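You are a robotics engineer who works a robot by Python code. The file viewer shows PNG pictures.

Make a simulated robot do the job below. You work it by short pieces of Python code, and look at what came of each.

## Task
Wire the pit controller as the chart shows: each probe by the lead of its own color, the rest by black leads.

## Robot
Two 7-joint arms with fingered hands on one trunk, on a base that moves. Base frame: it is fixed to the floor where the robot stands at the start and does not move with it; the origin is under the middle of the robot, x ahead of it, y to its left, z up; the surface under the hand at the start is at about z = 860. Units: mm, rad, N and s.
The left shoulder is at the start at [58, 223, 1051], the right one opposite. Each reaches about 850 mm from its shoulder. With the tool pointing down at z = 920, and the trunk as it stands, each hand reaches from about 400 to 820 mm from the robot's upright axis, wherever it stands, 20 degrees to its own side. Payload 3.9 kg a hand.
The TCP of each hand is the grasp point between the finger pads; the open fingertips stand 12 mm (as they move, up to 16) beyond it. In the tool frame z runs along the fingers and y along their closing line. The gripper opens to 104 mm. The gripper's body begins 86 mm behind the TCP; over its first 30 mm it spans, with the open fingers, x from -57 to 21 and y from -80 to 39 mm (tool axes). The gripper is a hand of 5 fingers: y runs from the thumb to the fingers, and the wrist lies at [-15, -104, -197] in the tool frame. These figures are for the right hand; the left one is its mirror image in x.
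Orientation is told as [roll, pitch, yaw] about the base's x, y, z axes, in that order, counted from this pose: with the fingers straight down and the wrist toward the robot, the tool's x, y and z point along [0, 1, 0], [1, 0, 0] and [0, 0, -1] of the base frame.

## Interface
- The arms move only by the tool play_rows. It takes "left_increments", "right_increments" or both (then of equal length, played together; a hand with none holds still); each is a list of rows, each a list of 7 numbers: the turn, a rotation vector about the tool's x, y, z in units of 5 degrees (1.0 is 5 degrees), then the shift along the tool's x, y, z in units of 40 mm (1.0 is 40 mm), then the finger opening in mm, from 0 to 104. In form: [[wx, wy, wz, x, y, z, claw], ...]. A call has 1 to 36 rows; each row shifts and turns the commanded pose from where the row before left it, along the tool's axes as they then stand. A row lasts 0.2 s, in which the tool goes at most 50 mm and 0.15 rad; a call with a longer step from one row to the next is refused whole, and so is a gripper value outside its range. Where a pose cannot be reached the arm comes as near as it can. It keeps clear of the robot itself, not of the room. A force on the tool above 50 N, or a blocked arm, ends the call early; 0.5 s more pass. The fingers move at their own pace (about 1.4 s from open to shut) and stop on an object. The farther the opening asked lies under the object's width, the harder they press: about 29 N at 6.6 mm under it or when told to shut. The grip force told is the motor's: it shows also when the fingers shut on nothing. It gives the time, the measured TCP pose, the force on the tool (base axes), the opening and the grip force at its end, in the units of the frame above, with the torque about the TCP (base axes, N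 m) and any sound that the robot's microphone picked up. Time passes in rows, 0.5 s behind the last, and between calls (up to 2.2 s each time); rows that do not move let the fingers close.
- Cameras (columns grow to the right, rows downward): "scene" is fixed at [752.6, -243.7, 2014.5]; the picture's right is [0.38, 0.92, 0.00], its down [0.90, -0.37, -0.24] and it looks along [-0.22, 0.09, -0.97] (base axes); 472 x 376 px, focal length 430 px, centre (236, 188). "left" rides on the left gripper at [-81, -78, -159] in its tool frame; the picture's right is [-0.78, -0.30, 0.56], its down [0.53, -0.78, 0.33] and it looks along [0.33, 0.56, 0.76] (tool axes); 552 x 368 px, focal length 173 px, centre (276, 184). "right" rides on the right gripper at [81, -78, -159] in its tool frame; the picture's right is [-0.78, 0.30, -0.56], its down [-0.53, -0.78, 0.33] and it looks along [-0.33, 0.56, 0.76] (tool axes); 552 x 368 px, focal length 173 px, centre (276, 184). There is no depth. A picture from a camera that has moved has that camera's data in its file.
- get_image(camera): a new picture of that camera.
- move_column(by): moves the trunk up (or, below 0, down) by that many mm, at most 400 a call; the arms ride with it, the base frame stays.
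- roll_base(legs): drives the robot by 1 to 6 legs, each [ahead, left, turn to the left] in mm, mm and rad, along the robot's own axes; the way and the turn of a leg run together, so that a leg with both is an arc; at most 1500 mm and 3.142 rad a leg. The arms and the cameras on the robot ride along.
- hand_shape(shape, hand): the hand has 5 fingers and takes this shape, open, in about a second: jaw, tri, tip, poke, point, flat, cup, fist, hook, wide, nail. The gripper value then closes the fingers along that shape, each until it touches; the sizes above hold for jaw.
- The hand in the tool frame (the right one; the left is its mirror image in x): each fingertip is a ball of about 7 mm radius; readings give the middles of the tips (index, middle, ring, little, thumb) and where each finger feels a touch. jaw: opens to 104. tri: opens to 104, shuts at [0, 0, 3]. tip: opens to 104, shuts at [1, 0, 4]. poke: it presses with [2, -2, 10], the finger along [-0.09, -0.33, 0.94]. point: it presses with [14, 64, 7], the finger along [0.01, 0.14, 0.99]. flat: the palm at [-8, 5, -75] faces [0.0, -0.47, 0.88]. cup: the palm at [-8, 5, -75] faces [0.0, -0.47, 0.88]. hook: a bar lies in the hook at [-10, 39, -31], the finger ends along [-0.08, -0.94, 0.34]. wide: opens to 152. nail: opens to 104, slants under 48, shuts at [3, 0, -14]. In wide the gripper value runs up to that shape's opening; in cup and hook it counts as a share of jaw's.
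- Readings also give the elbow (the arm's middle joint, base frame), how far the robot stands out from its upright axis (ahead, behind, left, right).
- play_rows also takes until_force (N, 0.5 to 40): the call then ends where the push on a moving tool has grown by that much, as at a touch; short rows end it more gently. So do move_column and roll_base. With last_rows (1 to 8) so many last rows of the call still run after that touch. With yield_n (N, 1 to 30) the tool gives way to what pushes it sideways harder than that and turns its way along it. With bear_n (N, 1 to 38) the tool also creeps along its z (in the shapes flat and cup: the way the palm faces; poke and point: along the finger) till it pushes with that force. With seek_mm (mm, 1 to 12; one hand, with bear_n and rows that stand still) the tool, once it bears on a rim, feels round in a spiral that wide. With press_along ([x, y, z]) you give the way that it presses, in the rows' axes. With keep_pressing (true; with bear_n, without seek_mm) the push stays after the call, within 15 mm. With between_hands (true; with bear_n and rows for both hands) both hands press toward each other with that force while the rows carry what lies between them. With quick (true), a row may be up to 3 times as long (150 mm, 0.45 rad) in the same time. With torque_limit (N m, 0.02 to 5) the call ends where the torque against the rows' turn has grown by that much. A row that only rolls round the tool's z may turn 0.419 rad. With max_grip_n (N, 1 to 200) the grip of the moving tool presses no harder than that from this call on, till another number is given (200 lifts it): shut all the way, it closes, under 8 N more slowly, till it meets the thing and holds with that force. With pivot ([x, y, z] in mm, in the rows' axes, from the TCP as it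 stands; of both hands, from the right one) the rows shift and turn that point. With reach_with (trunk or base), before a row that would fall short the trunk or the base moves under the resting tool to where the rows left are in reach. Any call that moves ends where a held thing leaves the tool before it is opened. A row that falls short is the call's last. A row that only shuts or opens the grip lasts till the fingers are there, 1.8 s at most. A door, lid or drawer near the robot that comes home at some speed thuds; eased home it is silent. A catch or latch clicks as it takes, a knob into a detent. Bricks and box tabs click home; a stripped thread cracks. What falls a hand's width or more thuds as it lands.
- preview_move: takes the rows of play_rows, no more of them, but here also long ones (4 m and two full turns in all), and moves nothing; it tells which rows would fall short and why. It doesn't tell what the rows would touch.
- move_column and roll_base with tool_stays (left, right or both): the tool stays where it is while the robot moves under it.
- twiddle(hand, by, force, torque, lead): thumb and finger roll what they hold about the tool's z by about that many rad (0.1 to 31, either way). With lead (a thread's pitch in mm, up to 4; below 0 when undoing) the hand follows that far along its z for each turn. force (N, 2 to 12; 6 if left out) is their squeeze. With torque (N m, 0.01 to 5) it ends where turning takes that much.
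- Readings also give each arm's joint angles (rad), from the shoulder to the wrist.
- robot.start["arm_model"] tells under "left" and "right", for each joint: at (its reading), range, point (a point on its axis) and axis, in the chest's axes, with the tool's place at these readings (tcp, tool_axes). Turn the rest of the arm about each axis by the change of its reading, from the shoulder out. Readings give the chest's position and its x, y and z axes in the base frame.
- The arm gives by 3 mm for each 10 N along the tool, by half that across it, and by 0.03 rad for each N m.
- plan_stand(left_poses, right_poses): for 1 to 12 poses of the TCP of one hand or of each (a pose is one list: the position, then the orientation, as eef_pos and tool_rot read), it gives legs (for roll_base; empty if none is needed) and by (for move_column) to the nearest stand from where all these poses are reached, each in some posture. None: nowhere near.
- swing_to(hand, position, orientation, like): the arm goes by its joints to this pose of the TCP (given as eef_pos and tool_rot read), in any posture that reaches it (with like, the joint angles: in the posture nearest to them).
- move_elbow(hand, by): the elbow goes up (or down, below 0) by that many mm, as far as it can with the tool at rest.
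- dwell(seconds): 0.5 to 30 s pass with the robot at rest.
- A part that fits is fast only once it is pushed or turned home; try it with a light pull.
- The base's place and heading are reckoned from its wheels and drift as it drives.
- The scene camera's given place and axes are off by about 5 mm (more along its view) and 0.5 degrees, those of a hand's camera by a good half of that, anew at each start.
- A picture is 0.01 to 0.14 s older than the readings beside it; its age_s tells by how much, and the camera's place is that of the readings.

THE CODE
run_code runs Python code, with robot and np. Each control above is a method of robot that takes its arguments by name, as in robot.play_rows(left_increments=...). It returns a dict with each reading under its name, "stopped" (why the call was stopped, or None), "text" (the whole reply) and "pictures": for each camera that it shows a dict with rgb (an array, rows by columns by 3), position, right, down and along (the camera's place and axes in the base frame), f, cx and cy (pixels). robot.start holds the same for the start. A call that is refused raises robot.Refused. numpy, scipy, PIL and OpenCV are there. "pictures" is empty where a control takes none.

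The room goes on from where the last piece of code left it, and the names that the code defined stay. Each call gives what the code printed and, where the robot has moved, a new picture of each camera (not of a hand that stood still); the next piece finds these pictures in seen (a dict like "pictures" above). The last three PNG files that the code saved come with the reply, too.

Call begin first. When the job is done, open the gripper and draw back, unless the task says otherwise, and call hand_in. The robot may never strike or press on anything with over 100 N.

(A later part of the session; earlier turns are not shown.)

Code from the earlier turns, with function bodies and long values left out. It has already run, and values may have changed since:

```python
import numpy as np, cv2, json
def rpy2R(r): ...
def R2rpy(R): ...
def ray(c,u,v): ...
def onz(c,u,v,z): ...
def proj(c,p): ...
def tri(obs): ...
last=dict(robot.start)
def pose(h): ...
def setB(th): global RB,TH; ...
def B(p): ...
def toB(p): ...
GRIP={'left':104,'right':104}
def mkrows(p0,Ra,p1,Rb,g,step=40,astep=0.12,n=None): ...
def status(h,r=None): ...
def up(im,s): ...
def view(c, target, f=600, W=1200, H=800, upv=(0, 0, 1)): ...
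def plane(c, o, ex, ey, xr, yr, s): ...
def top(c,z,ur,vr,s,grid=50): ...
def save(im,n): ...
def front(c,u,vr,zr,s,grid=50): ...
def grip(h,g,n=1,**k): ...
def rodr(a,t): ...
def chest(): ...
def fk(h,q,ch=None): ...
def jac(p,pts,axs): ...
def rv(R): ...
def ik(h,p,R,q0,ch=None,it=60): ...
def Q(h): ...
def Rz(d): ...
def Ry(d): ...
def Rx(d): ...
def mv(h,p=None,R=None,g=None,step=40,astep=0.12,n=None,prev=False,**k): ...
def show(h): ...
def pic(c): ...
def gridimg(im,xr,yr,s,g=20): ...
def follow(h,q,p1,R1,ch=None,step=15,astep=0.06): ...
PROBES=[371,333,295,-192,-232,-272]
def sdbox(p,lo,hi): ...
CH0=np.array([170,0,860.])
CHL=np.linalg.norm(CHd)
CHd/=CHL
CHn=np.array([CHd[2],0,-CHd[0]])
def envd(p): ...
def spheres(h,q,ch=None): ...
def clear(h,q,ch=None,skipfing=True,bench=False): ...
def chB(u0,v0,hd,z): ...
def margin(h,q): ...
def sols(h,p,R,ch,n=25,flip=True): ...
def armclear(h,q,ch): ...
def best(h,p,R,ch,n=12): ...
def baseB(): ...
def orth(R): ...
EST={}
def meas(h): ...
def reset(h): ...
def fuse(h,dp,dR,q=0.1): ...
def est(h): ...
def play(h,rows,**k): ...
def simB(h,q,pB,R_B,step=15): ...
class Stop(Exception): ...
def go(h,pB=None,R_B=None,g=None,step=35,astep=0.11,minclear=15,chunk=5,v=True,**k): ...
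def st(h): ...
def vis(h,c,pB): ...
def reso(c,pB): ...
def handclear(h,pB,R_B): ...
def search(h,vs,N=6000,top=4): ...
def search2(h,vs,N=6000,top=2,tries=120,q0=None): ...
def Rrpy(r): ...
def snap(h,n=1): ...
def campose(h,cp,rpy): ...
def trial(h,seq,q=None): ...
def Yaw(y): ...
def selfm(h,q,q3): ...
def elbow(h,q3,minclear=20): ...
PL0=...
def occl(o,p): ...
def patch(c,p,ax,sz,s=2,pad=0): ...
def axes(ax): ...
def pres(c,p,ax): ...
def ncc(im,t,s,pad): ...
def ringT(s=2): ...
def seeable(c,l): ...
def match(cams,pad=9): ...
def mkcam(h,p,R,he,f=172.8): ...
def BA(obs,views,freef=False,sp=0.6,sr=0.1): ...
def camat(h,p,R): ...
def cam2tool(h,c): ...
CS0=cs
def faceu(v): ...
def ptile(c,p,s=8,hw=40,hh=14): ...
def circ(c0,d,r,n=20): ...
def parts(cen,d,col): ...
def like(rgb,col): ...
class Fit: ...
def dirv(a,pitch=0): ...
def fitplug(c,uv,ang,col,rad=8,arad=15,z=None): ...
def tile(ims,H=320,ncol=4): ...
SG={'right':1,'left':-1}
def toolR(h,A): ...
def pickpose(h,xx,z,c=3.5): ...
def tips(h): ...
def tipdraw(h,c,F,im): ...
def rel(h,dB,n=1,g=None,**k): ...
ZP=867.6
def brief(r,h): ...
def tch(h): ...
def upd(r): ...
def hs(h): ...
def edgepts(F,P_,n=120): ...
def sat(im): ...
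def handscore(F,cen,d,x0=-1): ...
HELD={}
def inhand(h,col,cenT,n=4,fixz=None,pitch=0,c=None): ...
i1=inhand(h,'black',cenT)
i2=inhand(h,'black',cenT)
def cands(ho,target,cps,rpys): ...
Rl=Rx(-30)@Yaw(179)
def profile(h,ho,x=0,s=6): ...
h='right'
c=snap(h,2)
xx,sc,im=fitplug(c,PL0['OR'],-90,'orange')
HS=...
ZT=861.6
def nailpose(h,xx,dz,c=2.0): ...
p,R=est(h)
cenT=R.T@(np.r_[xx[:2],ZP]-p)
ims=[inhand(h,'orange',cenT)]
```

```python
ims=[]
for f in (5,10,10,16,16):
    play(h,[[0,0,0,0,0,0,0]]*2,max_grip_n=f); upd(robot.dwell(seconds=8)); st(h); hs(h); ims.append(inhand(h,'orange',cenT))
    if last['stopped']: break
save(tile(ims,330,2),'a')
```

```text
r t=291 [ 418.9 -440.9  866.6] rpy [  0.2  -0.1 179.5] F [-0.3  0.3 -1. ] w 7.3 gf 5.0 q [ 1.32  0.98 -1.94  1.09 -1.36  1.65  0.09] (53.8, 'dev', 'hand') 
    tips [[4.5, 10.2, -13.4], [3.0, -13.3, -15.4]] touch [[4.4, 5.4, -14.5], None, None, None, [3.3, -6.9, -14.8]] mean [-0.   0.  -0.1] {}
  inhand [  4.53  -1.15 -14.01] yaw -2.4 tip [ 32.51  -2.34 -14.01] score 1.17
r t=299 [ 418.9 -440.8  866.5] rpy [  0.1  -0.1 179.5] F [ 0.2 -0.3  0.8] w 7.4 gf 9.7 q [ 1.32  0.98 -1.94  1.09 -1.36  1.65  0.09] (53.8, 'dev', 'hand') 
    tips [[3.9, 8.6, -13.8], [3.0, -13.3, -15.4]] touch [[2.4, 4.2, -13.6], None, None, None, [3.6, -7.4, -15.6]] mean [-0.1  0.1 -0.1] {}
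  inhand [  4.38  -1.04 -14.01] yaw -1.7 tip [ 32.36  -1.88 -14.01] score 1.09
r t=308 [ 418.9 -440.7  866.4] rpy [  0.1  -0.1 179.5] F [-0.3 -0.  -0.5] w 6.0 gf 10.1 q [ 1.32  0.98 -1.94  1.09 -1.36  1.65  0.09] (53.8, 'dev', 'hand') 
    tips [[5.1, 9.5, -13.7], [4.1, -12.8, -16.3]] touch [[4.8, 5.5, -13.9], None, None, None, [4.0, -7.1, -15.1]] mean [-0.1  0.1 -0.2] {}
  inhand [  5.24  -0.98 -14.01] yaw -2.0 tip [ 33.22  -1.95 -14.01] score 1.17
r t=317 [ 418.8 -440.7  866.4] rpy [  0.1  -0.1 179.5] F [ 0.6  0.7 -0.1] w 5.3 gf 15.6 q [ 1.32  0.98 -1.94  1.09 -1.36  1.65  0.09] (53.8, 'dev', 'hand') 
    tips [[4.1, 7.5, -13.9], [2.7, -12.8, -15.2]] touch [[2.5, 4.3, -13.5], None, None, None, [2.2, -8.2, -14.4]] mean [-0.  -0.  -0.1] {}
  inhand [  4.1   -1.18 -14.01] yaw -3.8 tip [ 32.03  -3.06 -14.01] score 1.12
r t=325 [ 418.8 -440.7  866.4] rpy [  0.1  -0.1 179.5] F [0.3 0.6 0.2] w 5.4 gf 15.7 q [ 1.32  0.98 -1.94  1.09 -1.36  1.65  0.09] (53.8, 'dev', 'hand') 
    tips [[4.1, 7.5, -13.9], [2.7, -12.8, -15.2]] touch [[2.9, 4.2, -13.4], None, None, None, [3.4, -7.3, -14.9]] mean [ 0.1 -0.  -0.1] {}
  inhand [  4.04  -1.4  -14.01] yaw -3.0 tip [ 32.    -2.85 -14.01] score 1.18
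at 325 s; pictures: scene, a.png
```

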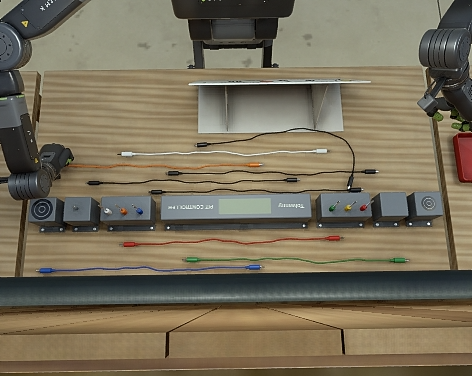

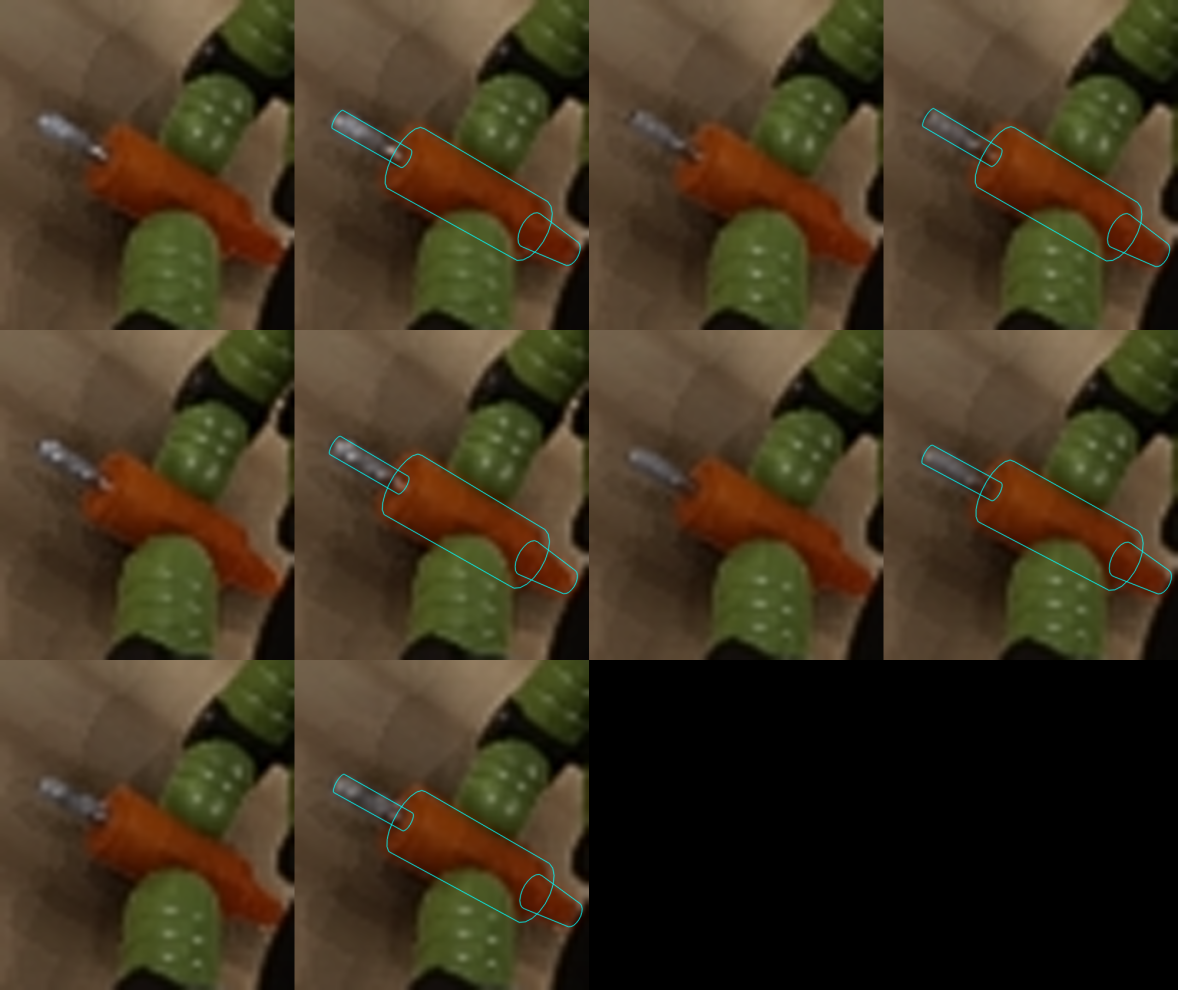

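```python
def place(h,uv,A=None,zlift=25,g=22):
    R=est(h)[1] if A is None else toolR(h,A)
    z0=ZT-7.5 if last[h+'_shape']=='nail' else ZT+11
    go(h,[uv[0],uv[1],z0+5],R,step=20,v=False,minclear=5)
    rel(h,[0,0,-8],n=5,until_force=2.5); st(h)
    play(h,[[0,0,0,0,0,0,g]]*2); rel(h,[0,0,zlift],n=2); st(h); hs(h)
place('right',[408,-455])
go('right',[420,-400,960])
HS_NAIL=HS.copy()
HS_TIP=np.array([(0,13,3,8),(2,21,-10,8),(5,35,-30,10),(-9,35,-32,10),(7,34,-55,11),(-9,36,-55,12),(9,32,-80,13),(-12,32,-80,13),(-30,30,-80,13),(-45,25,-85,13),
    (-27,22,-43,12),(-9,0,-33,9),(-44,20,-55,12),(-40,0,-52,11),(0,-14,3,8),(1,-24,-17,9),(3,-33,-52,11),(5,-30,-80,16)]+HS_NAIL[18:].tolist(),float)
DEV=[(-486,-418),(-395.5,-327),(-302,-170),(-143,241),(268,400),(425,493),(515,583)]
def envd(p):
    d={}; p=p.copy(); p2=p.copy(); p2[:,0]-=0.0058*p[:,1]
    d['table']=sdbox(p,[120,-1500,800],[800,1500,ZT])
    d['dev']=np.min([sdbox(p2,[524.7,a,800],[596,b,937]) for a,b in DEV],0)
    d['probe']=np.min([sdbox(p2,[PU-2,v-2,900],[PU+2,v+2,PZ]) for v in PROBES]+[sdbox(p2,[PU-6,v-6,900],[PU+6,v+6,975]) for v in PROBES]+[sdbox(p2,[555,-366,900],[565,-356,965])],0)
    q=np.stack([(p-CH0)@CHd,p[:,1],(p-CH0)@CHn],-1)
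    d['chart']=sdbox(q,[0,-52,-3],[CHL,373,3])
    d['brace']=np.min([sdbox(p,[200,v-2,860],[300,v+2,1000]) for v in (35,285)]+[sdbox(p,[200,v-2,860],[325,v+2,900]) for v in (35,285)],0)
    d['wall']=790-p[:,0]
    d['pole']=np.min([sdbox(p,[765,v-10,860],[790,v+10,2000]) for v in (575,-478)],0)
    return d
PROBES=[374,334,294,-196,-236,-276]; PU=570; PZ=1050
ims=[]
for i in (3,17,18,34,35):
    c=CS0[i]; im=np.array(up(c['rgb'],2.5))
    for v in PROBES:
        for z in (937,1000,1050):
            m=proj(c,B([PU+.0058*v,v,z]))*2.5; cv2.circle(im,(int(m[0]),int(m[1])),3,(0,255,255),1)
    for P_ in ([312,373,1138],[312,-52,1138],[327,368,864],[327,-52,864],[325,285,864],[325,35,864]):
        m=proj(c,B(P_))*2.5; cv2.circle(im,(int(m[0]),int(m[1])),4,(255,0,255),1)
    ims.append(im)
save(ims[0],'a'); save(ims[3],'b'); save(ims[4],'c')
```

```text
r t=328 [ 407.8 -455.5  853.8] rpy [  0.1  -0.1 179.5] F [0.5 0.1 0.3] w 5.5 gf 16.5 q [ 1.29  0.99 -1.94  1.07 -1.37  1.62  0.05] (51.4, 'dev', 'hand') stopped in row 5 (right hand): the force on the tool changed by as much as was asked; the commanded pose now lies on the row's line, as far along as the tool got
r t=330 [ 408.1 -455.4  880.5] rpy [  0.2  -0.1 179.5] F [ 0.4 -0.7 -0.4] w 22.6 gf 0.1 q [ 1.35  1.03 -1.93  1.14 -1.38  1.67  0.08] (70.9, 'dev', 'hand') 
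    tips [[2.3, 17.7, -14.2], [2.9, -18.8, -14.7]] touch None mean None {}
r t=332 [ 419.1 -400.8  960. ] rpy [  0.1  -0.1 179.5] F [ 0.4  0.5 -0.2] w 22.6 gf 0.0 q [ 1.5   1.07 -1.87  1.38 -1.35  1.84  0.3 ] (103.7, 'probe', 'hand')
at 332 s; pictures: scene, right, a.png, b.png, c.png
```

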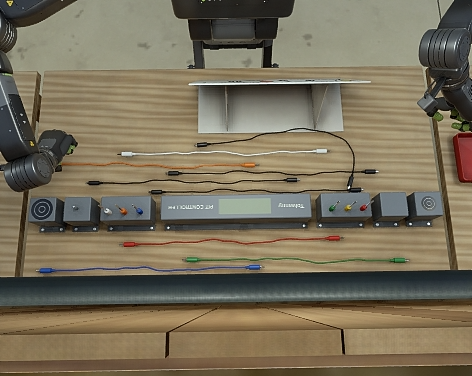

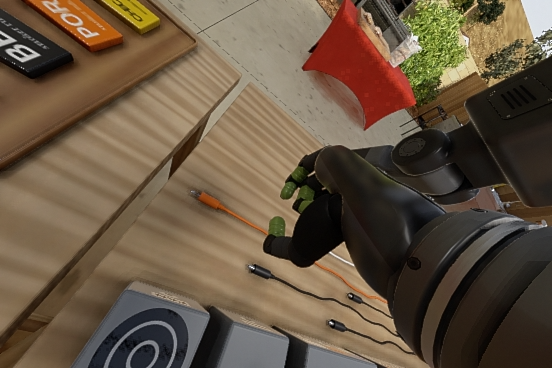

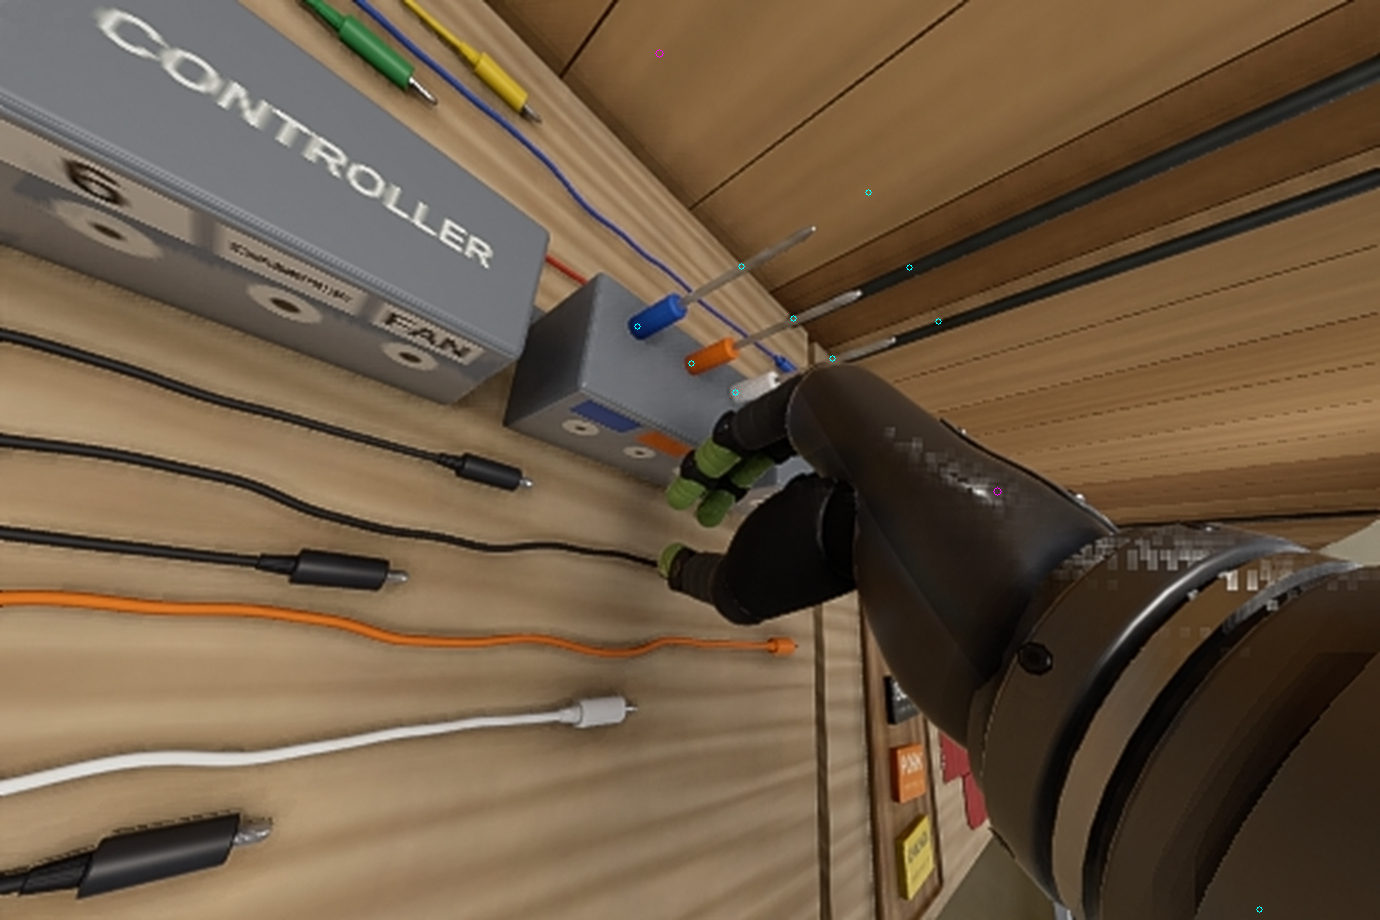

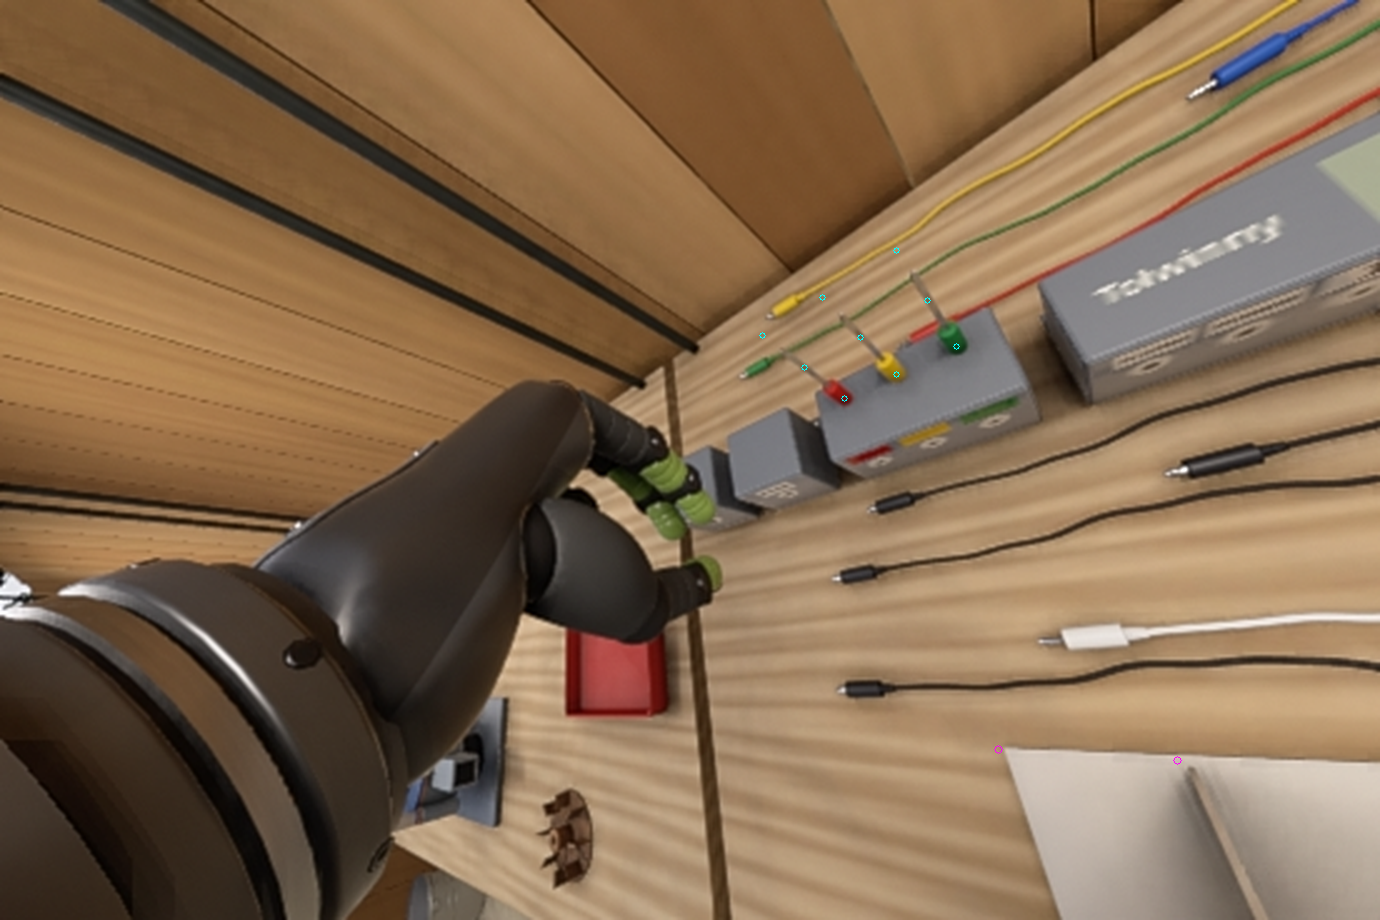

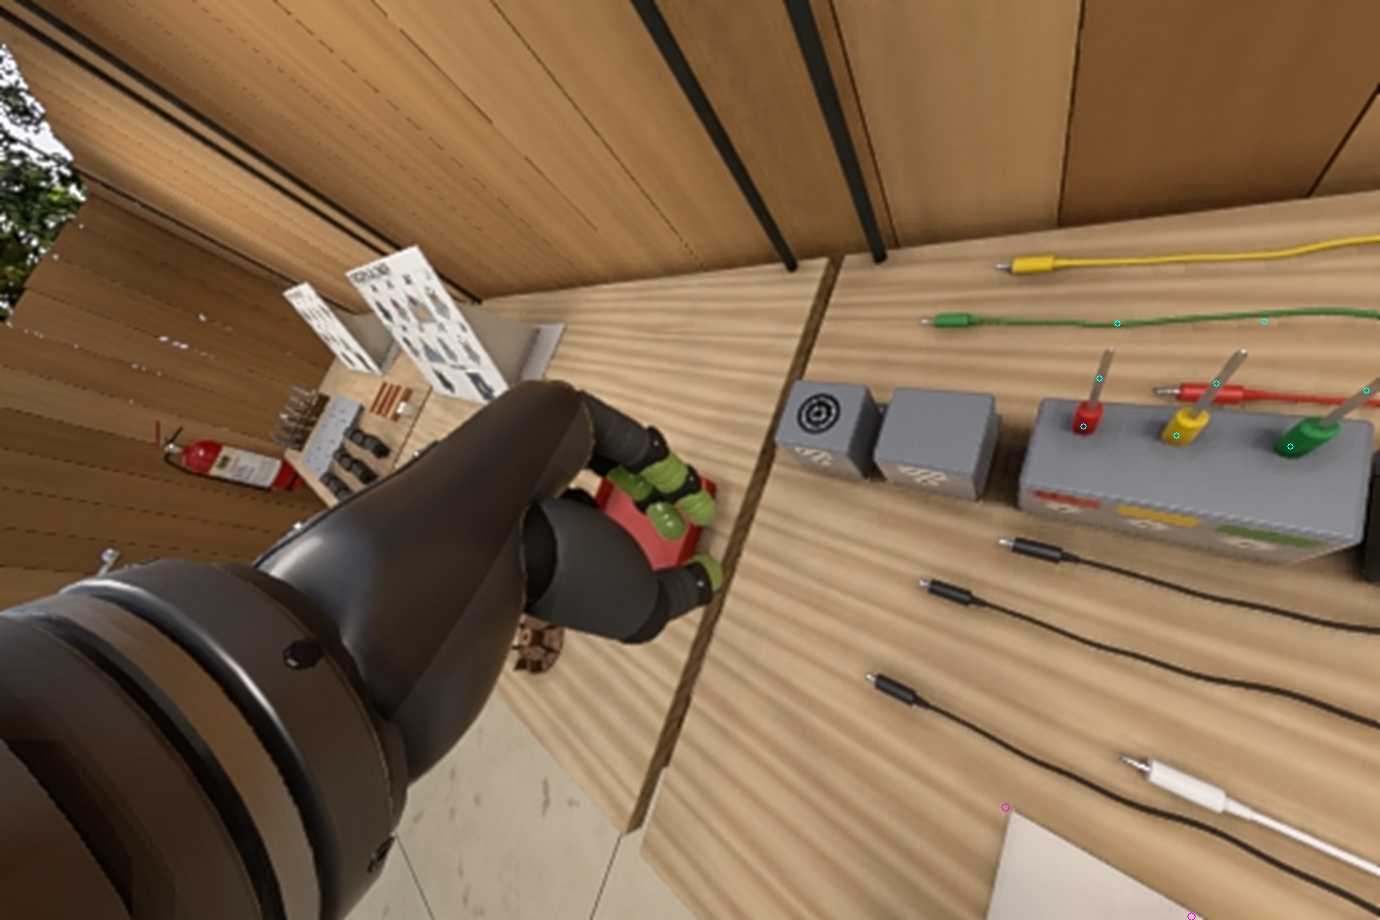

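```python
PZ=1031
def curHS(h): return HS_NAIL if last[h+'_shape']=='nail' else HS_TIP
def spheres(h,q,ch=None,H=None):
    p,R,pts,axs=fk(h,q,ch); hs_=(curHS(h) if H is None else H).copy()
    if h=='left': hs_[:,0]*=-1
    C=[p+hs_[:,:3]@R.T]; r=[hs_[:,3]]; nm=['f%d'%i for i in range(len(hs_)-4)]+['wrist','cam','cam','cam']
    t=np.linspace(0,1,9)[:,None]
    C.append((pts[5]*(1-t)+pts[3]*t)[1:]); r.append(np.r_[np.full(7,46.),62]); nm+=['fore']*7+['elbow']
    C.append((pts[3]*(1-t)+pts[1]*t)[1:]); r.append(np.full(8,55.)); nm+=['upper']*8
    return np.vstack(C),np.concatenate(r),nm
def clear(h,q,ch=None,H=None,bench=False):
    C,r,nm=spheres(h,q,ch,H); Cb=C if bench else toB(C)
    best=(1e9,'','')
    for k,d in envd(Cb).items():
        d=d-r
        if k=='table': d[:20]+=25
        elif k in('dev','brace'): d[:20]+=14
        i=int(np.argmin(d))
        if d[i]<best[0]: best=(round(float(d[i]),1),k,nm[i])
    return best
def shape(h,sh,g):
    if last[h+'_shape']!=sh: upd(robot.hand_shape(shape=sh,hand=h))
    play(h,[[0,0,0,0,0,0,g]])
PIN={'nail':(2.8,-7.5,-13.8),'tip':(0.3,11.2,5.0)}
def gpose(h,xx,dz,c=2.0,rev=False):
    x0,zb,_=PIN[last[h+'_shape']]; A=xx[2]+(180 if rev else 0)
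    return np.r_[xx[:2]-c*dirv(xx[2])[:2]-x0*dirv(A)[:2],ZT+zb+dz],toolR(h,A)
def locate(h,uv,A,col,rev=False,rad=8,dz=50,arad=15):
    xx=np.r_[uv,A]; p,R=gpose(h,xx,dz,c=18 if not rev else -18,rev=rev); go(h,p,R,v=False)
    c=snap(h,3); xx,sc,im=fitplug(c,uv,A,col,rad=rad,arad=arad); print('  plug',xx.round(1),'score %.2f'%sc); return xx,im
def grab(h,xx,col,c=2.0,rev=False,f=5,bear=3,lift=14,g=None):
    sh=last[h+'_shape']; g=GRIP[h] if g is None else g
    go(h,*gpose(h,xx,20,c,rev),g=g,step=20,v=False); go(h,*gpose(h,xx,5,c,rev),step=15,v=False)
    r=rel(h,[0,0,-9],n=6,until_force=2.5); st(h); hs(h)
    p,R=est(h); pt,_=gpose(h,xx,0,c,rev)
    if p[2]-pt[2]>2.2: raise Stop('stands high by %.1f'%(p[2]-pt[2]))
    r=play(h,[[0,0,0,0,0,0,g]]+[[0,0,0,0,0,0,0]]*2,max_grip_n=f,bear_n=bear); hs(h)
    p,R=est(h); cenT=R.T@(np.r_[xx[:2],ZP]-p); cenT[2]=(cenT[2]+2*PIN[sh][2])/3
    HELD[h]=dict(cen=cenT,d=R.T@dirv(xx[2]),col=col,t0=last['time_s'])
    rel(h,[0,0,lift],n=max(2,int(lift/8))); st(h); hs(h); return cenT
def look(c,ur=(250,640),vr=(-520,40),s=2.6,n='b'): save(top(c,866,ur,vr,s),n)
h='right'; go(h,[400,-380,1000],v=False); shape(h,'tip',18)
if Q(h)[2]>-2.0: elbow(h,-2.1)
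xx,im=locate(h,(473,-350),-90,'black'); save(tile([im],400),'a'); look(snap(h))
print(simB(h,Q(h),*gpose(h,xx,0))[1:])
```

```text
elbow dz 25 [-0.3 -0.1 -0.3] r t=337 [ 399.5 -380.4  999.2] rpy [  0.2  -0.1 179.5] F [-1.3 -0.5  0.5] w 18.7 gf 0.1 q [ 1.78  1.1  -2.13  1.55 -1.22  1.81  0.39] (131.9, 'dev', 'f14') 
  plug [ 468.1 -346.1  -89.7] score 61.31
(True, (8.5, 'probe', 'wrist'), 0.343353736556848)
at 339 s; pictures: scene, right, a.png, b.png
```

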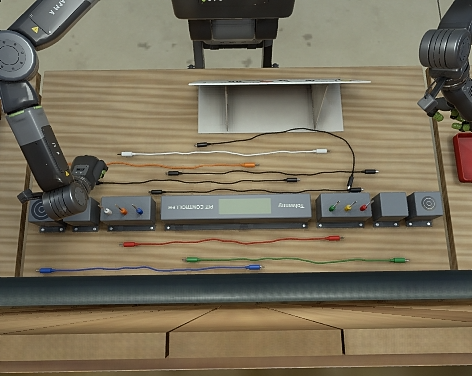

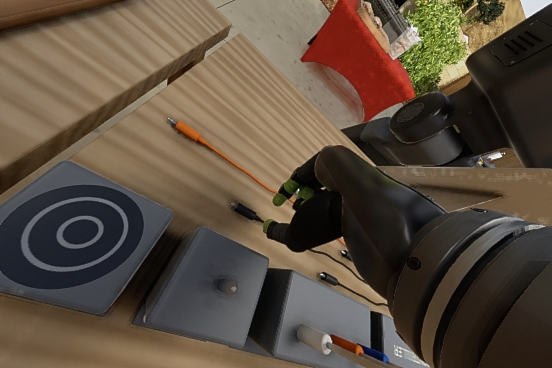

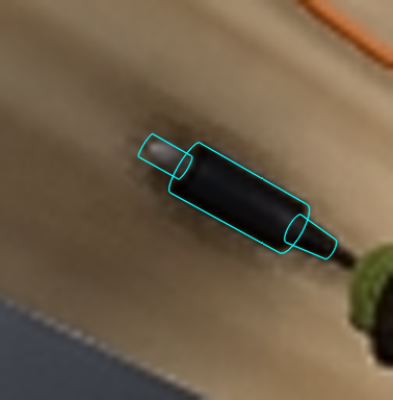

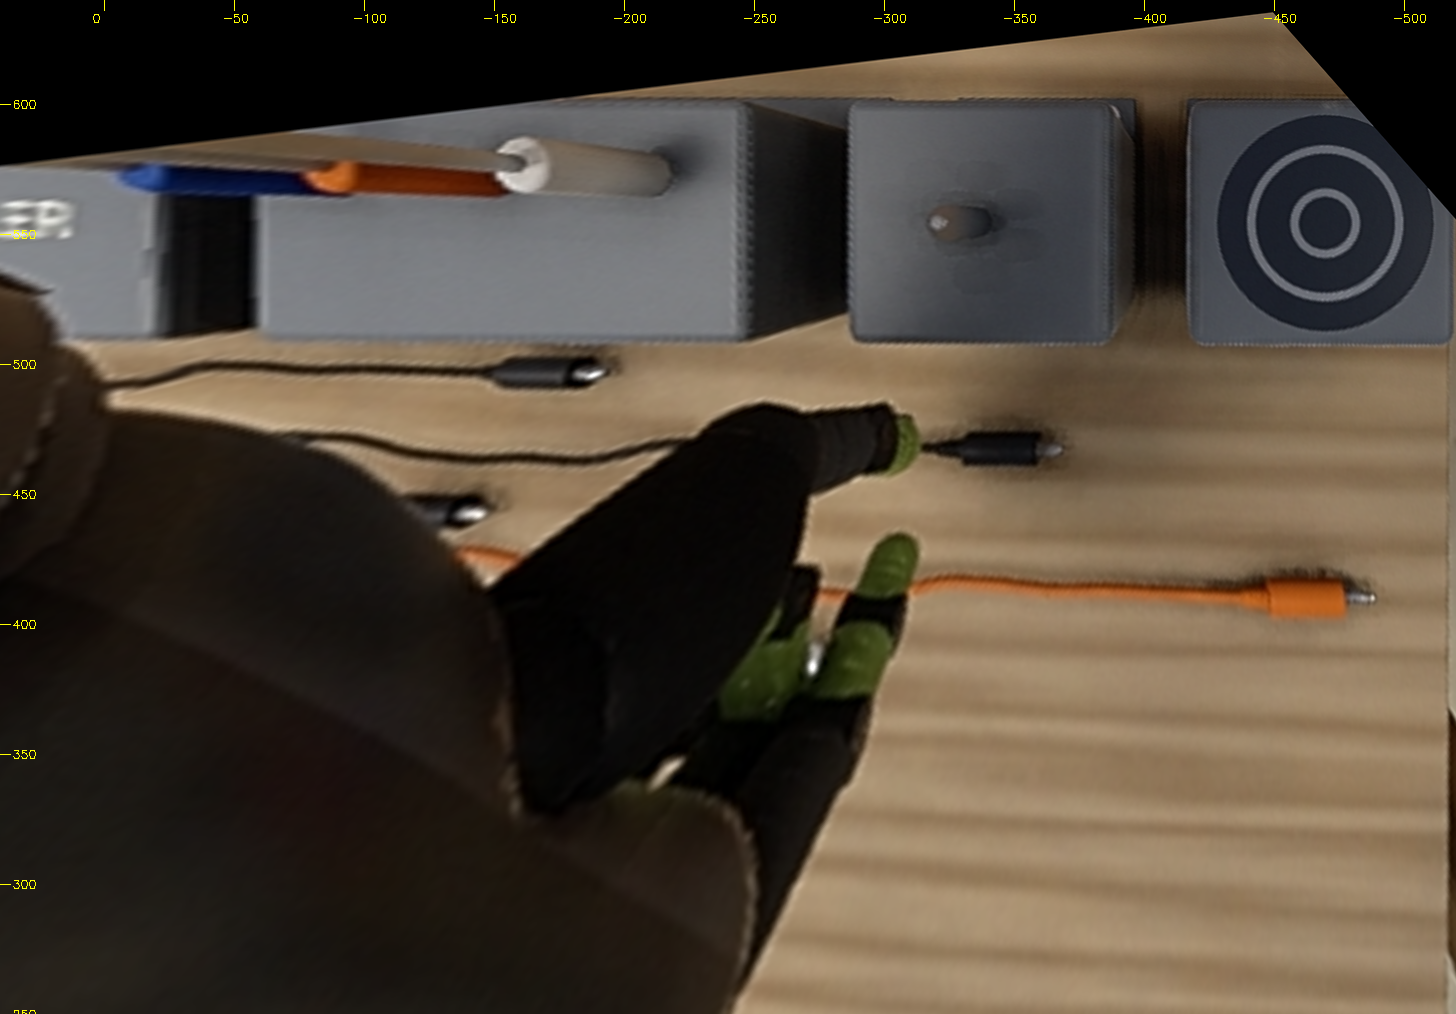

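```python
LEAN={'left':0,'right':0}
def toolR(h,A): return Yaw(A-90*SG[h])@Ry(-SG[h]*LEAN[h])
def gpose(h,xx,dz,c=2.0,rev=False):
    x0,zb,zc=PIN[last[h+'_shape']]; A=xx[2]+(180 if rev else 0); R=toolR(h,A)
    piv=np.r_[xx[:2]-c*dirv(xx[2])[:2],ZT+zb-zc+dz]      # the pinch point
    return piv-R@np.array([SG[h]*x0,0,zc]),R
LEAN[h]=15
print(gpose(h,xx,0),simB(h,Q(h),*gpose(h,xx,0))[1:])
cenT=grab(h,xx,'black',c=0,f=4,bear=4,lift=10)
ims=[]
for i in range(3):
    c=snap(h,2); p,R=est(h); F=Fit(c,p+R@cenT,'black',half=30,S=8); ims.append(F.draw(p+R@cenT,R@HELD[h]['d']))
    upd(robot.dwell(seconds=6)); st(h); hs(h)
    if last['stopped']: break
c=snap(h,2); p,R=est(h); F=Fit(c,p+R@cenT,'black',half=30,S=8); ims.append(F.draw(p+R@cenT,R@HELD[h]['d']))
save(tile(ims,400),'a')
```

```text
(array([ 468.11, -345.06,  872.71]), array([[ 0.  , -1.  , -0.  ],
       [-0.97, -0.  ,  0.26],
       [-0.26,  0.  , -0.97]])) (True, (14.2, 'probe', 'f20'), 0.33612582671171287)
r t=342 [ 468.7 -347.8  872.7] rpy [ -14.9    0.  -179.7] F [-0.3  0.1  0.4] w 18.7 gf 0.1 q [ 1.37  0.79 -2.01  0.94 -1.05  1.66 -0.05] (17.3, 'probe', 'f20') stopped in row 5 (right hand): the force on the tool changed by as much as was asked; the commanded pose now lies on the row's line, as far along as the tool got
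    tips [[-0.1, 16.5, 4.2], [0.1, -16.4, 3.2]] touch None mean None {}
    tips [[1.2, 9.7, 4.8], [0.0, -12.4, 3.0]] touch [[0.7, 6.2, 5.1], None, None, None, [0.6, -7.6, 5.5]] mean [-0.2 -0.3  2.3] {}
r t=345 [ 469.1 -346.5  881.9] rpy [ -15.     0.  -179.7] F [0.5 0.1 0.2] w 4.2 gf 3.3 q [ 1.39  0.8  -2.    0.96 -1.06  1.67 -0.04] (20.7, 'probe', 'f20') 
    tips [[0.7, 9.3, 4.5], [0.7, -10.2, 3.6]] touch [[1.3, 3.9, 6.1], None, None, None, [1.8, -5.5, 6.1]] mean None {}
r t=351 [ 469.1 -346.5  881.9] rpy [ -15.     0.  -179.7] F [ 0.1 -1.  -0.4] w 3.1 gf 2.5 q [ 1.39  0.8  -2.    0.96 -1.06  1.67 -0.04] (20.7, 'probe', 'f20') 
    tips [[0.7, 9.3, 4.5], [0.7, -10.2, 3.6]] touch [[0.1, 4.3, 6.2], None, None, None, [0.7, -5.4, 6.2]] mean [ 0.1 -0.  -0.1] {}
r t=357 [ 469.1 -346.5  881.9] rpy [ -15.     0.  -179.7] F [-0.5 -0.6 -0.4] w 3.1 gf 3.1 q [ 1.39  0.8  -2.    0.96 -1.06  1.67 -0.04] (20.7, 'probe', 'f20') 
    tips [[0.7, 9.3, 4.5], [0.7, -10.2, 3.6]] touch [[1.0, 4.2, 6.4], None, None, None, [0.9, -4.8, 5.9]] mean [-0.1 -0.  -0.1] {}
r t=363 [ 469.1 -346.5  881.9] rpy [ -15.     0.  -179.7] F [0.5 0.4 0.6] w 3.1 gf 2.7 q [ 1.39  0.8  -2.    0.96 -1.06  1.67 -0.04] (20.7, 'probe', 'f20') 
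    tips [[0.7, 9.3, 4.5], [0.7, -10.2, 3.6]] touch [[0.6, 4.0, 5.8], None, None, None, [1.1, -4.7, 6.1]] mean [ 0.1  0.  -0.2] {}
at 363 s; pictures: scene, right, a.png
```

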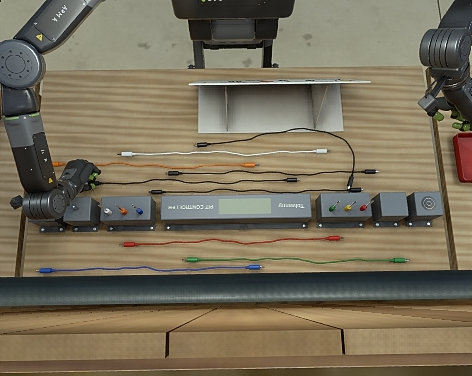

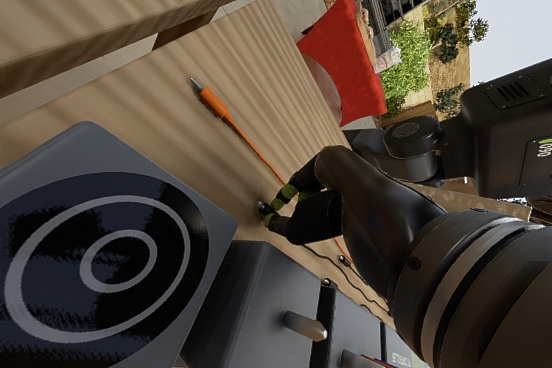

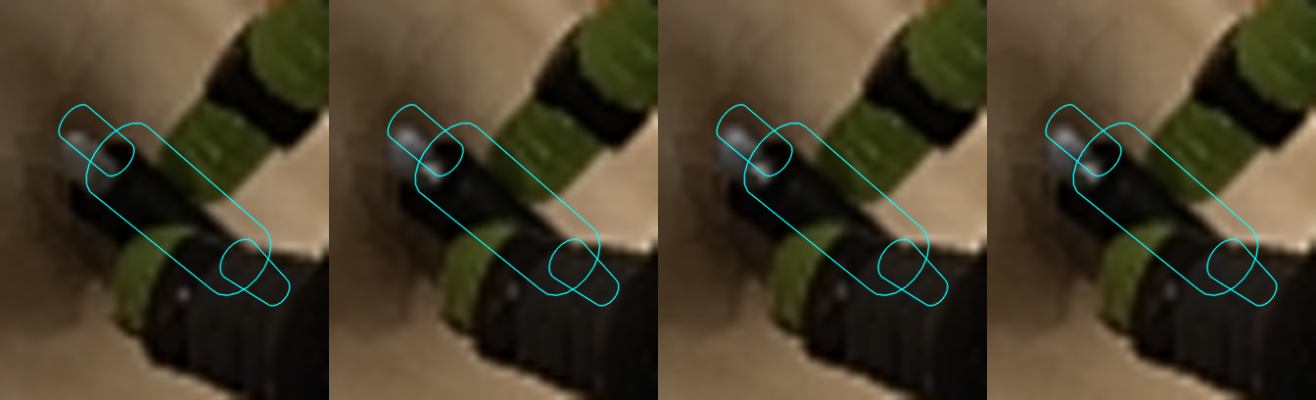

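```python
def place(h,uv,A=None,zlift=30,g=22,rev=False,c=0,force=2.5):
    if A is None: A=np.degrees(np.arctan2(*(est(h)[1]@HELD[h]['d'])[[1,0]]))
    go(h,*gpose(h,np.r_[uv,A],7,c,rev),step=20,v=False)
    rel(h,[0,0,-9],n=5,until_force=force); st(h)
    play(h,[[0,0,0,0,0,0,g]]*2); rel(h,[0,0,zlift],n=2); hs(h); HELD.pop(h,None)
place(h,[452,-392],-90,g=18)
LEAN[h]=0
go(h,[420,-390,990],toolR(h,-90),v=False); shape(h,'nail',22)
xx,im=locate(h,(452,-392),-90,'black'); save(tile([im],400),'a'); look(snap(h))
print(simB(h,Q(h),*gpose(h,xx,0))[1:])
```

```text
r t=365 [ 451.3 -392.1  877.4] rpy [-15.    0.1 179.9] F [0.5 0.3 0.2] w 3.1 gf 2.8 q [ 1.37  0.87 -2.01  0.92 -1.08  1.68 -0.13] (31.2, 'dev', 'f20') stopped in row 4 (right hand): the force on the tool changed by as much as was asked; the commanded pose now lies on the row's line, as far along as the tool got
    tips [[-0.4, 17.0, 4.2], [0.1, -16.8, 3.0]] touch None mean None {}
  plug [ 451.1 -389.3  -91. ] score 51.59
(True, (8.7, 'dev', 'f20'), 0.3546377108007708)
at 374 s; pictures: scene, right, a.png, b.png
```

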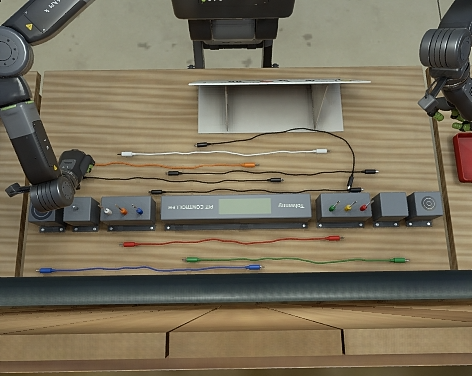

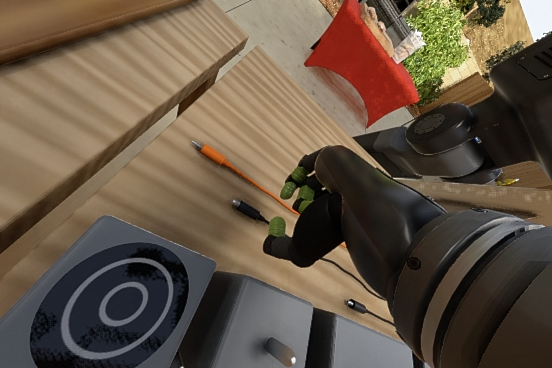

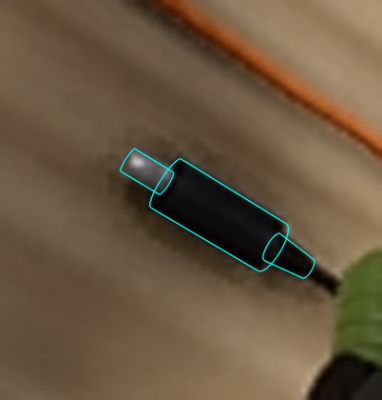

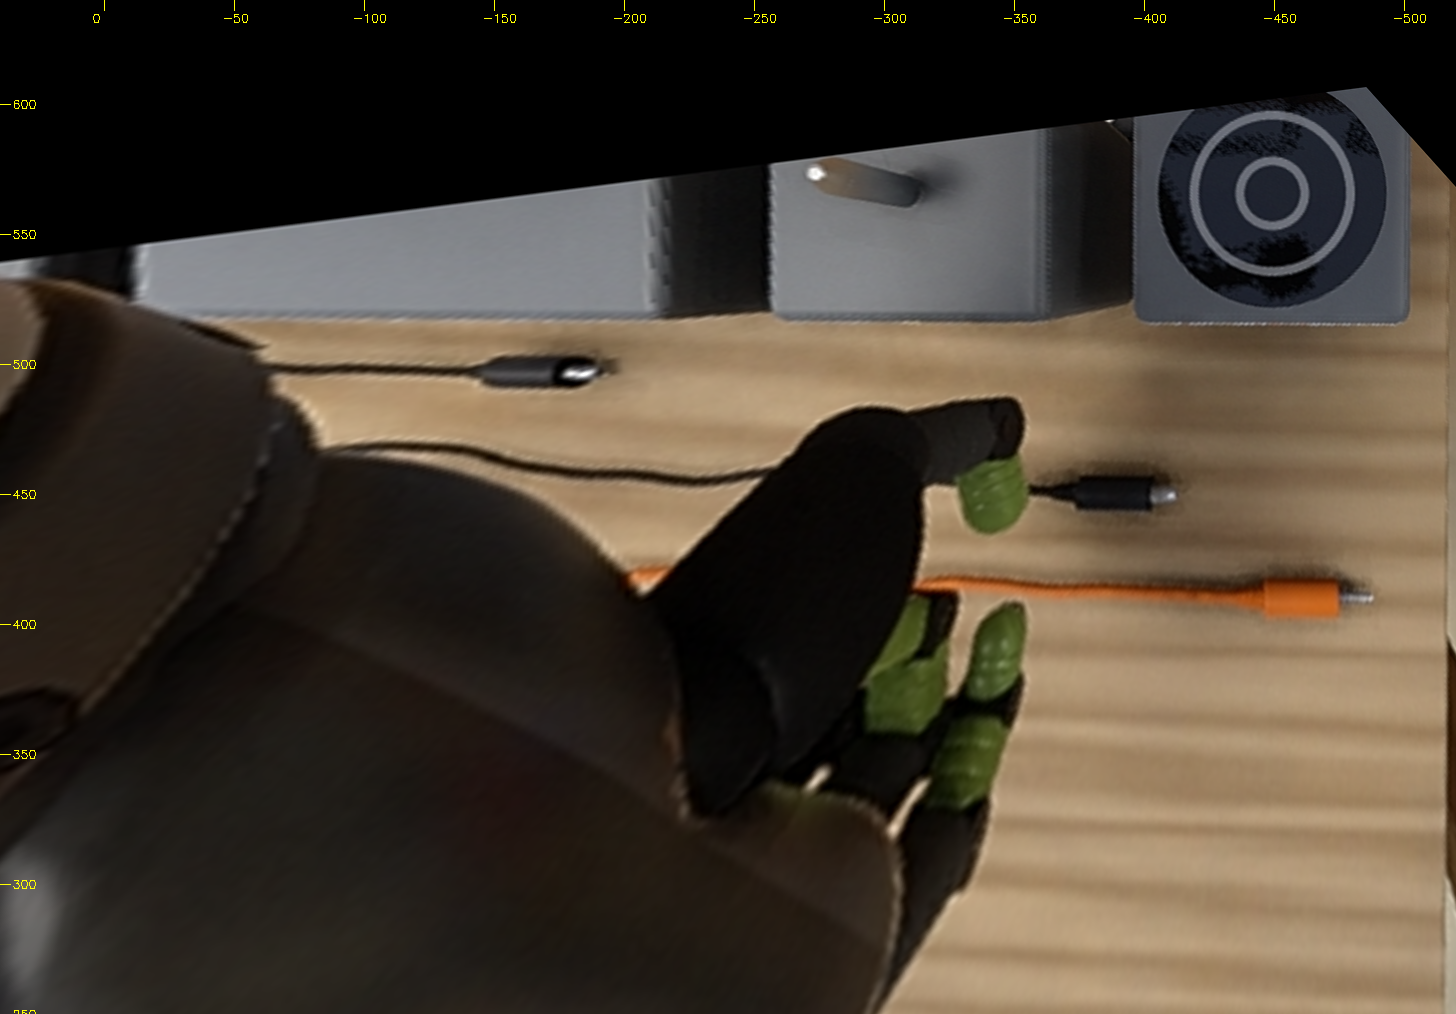

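```python
HS_NAIL[20]=HS_TIP[20]=(-12,-38,-116,30)
cenT=grab(h,xx,'black',c=3,f=5,bear=3,lift=14); print(cenT)
i1=inhand(h,'black',cenT)
play(h,[[0,0,0,0,0,0,0]],max_grip_n=12)
go(h,[440,-420,886],toolR(h,-90),step=20)
go(h,[440,-451,886],toolR(h,0),step=20); hs(h)
i2=inhand(h,'black',cenT)
save(tile([i1,i2],400,2),'a')
```

```text
Traceback (most recent call last):
  File "code55", line 3, in <module>
    cenT=grab(h,xx,'black',c=3,f=5,bear=3,lift=14); print(cenT)
  File "code52", line 34, in grab
    go(h,*gpose(h,xx,20,c,rev),g=g,step=20,v=False); go(h,*gpose(h,xx,5,c,rev),step=15,v=False)
                                                     ~~^^^^^^^^^^^^^^^^^^^^^^^^^^^^^^^^^^^^^^^^
  File "code22", line 44, in go
    if cl[0]<minclear: raise Stop(f'clearance {cl} ok={ok} margin={mg:.2f}')
                       ^^^^^^^^^^^^^^^^^^^^^^^^^^^^^^^^^^^^^^^^^^^^^^^^^^^^^
Stop: clearance (14.0, 'probe', 'f21') ok=True margin=0.39
at 374 s; pictures: scene, right
```

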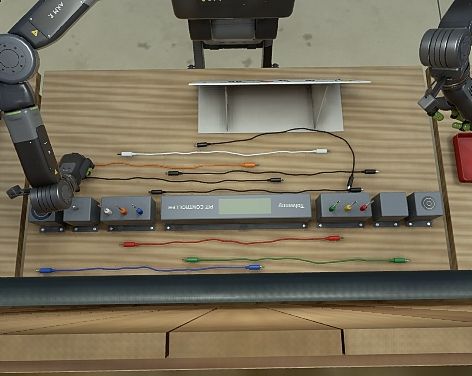

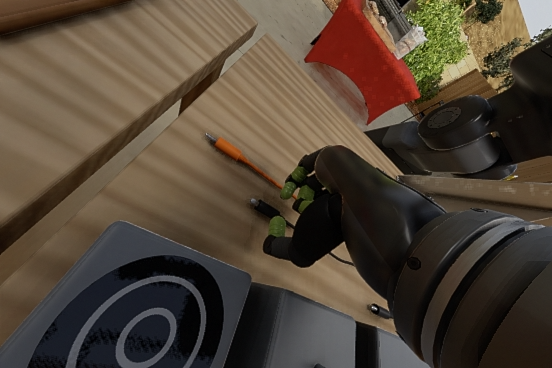

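```python
def grab(h,xx,col,c=2.0,rev=False,f=5,bear=3,lift=14,g=None,mc=8):
    sh=last[h+'_shape']; g=GRIP[h] if g is None else g
    qs,ok,cl,mg=simB(h,Q(h),*gpose(h,xx,0,c,rev))
    if cl[0]<mc or not ok: raise Stop(f'grab {cl} {ok}')
    if est(h)[0][2]>gpose(h,xx,24,c,rev)[0][2]: go(h,*gpose(h,xx,20,c,rev),g=g,step=20,v=False,minclear=mc)
    go(h,*gpose(h,xx,5,c,rev),step=15,v=False,minclear=mc)
    r=rel(h,[0,0,-9],n=6,until_force=2.5); st(h); hs(h)
    p,R=est(h); pt,_=gpose(h,xx,0,c,rev)
    if p[2]-pt[2]>2.4: raise Stop('stands high by %.1f'%(p[2]-pt[2]))
    r=play(h,[[0,0,0,0,0,0,g]]+[[0,0,0,0,0,0,0]]*2,max_grip_n=f,bear_n=bear); hs(h)
    p,R=est(h); cenT=R.T@(np.r_[xx[:2],ZP]-p); cenT[2]=(cenT[2]+2*PIN[sh][2])/3
    HELD[h]=dict(cen=cenT,d=R.T@dirv(xx[2]),col=col,t0=last['time_s'])
    rel(h,[0,0,lift],n=max(2,int(lift/8))); st(h); hs(h); return cenT
cenT=grab(h,xx,'black',c=3,f=5,bear=3,lift=22); print(cenT)
i1=inhand(h,'black',cenT)
play(h,[[0,0,0,0,0,0,0]],max_grip_n=12)
go(h,[440,-420,886],toolR(h,-90),step=20)
go(h,[440,-451,886],toolR(h,0),step=20); hs(h)
i2=inhand(h,'black',cenT)
save(tile([i1,i2],400,2),'a')
```

```text
r t=377 [ 451.2 -384.1  853.2] rpy [ -0.   0. 179.] F [ 0.1 -0.2  0.6] w 23.3 gf 0.1 q [ 1.36  0.81 -2.04  1.03 -1.24  1.6   0.16] (12.1, 'probe', 'f21') stopped in row 6 (right hand): the force on the tool changed by as much as was asked; the commanded pose now lies on the row's line, as far along as the tool got
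    tips [[1.9, 19.5, -13.8], [1.4, -19.2, -16.3]] touch [[6.3, 14.3, -5.7], None, None, None, None] mean None {}
    tips [[4.1, 8.1, -13.8], [3.3, -12.9, -15.1]] touch [[5.2, 8.0, -10.9], None, None, None, [2.7, -8.0, -15.1]] mean [-0.  -0.5  1.6] {}
r t=380 [ 450.8 -384.3  874. ] rpy [  0.  -0. 179.] F [-0.2  0.1  0. ] w 6.4 gf 5.1 q [ 1.4   0.84 -2.04  1.08 -1.24  1.63  0.19] (27.0, 'probe', 'f21') 
    tips [[2.6, 9.9, -13.7], [3.3, -12.9, -15.1]] touch [[2.7, 4.0, -12.5], None, None, None, [3.0, -7.1, -15.6]] mean None {}
[  5.24  -0.19 -14.18]
  inhand [  5.43  -1.87 -14.18] yaw 1.1 tip [ 28.93  -1.43 -14.18] score 1.41
r t=382 [ 441.  -420.4  886.2] rpy [ -0.1   0.1 180. ] F [ 0.1 -0.1 -1. ] w 5.3 gf 12.1 q [ 1.43  0.92 -2.04  1.09 -1.28  1.65  0.11] (40.8, 'dev', 'f16') 
r t=387 [ 439.3 -450.6  886.4] rpy [ -0.1   0.1 -90. ] F [0.2 0.8 0.1] w 5.3 gf 11.9 q [ 1.53  1.19 -2.17  1.74 -2.24  1.38 -0.75] (58.8, 'table', 'f0') 
    tips [[4.5, 8.3, -13.2], [3.9, -12.5, -15.6]] touch [[4.0, 4.0, -13.7], None, None, None, [3.9, -8.2, -15.1]] mean None {}
  inhand [  6.12  -1.8  -14.18] yaw 4.5 tip [ 29.55   0.03 -14.18] score 1.45
at 387 s; pictures: scene, right, a.png
```

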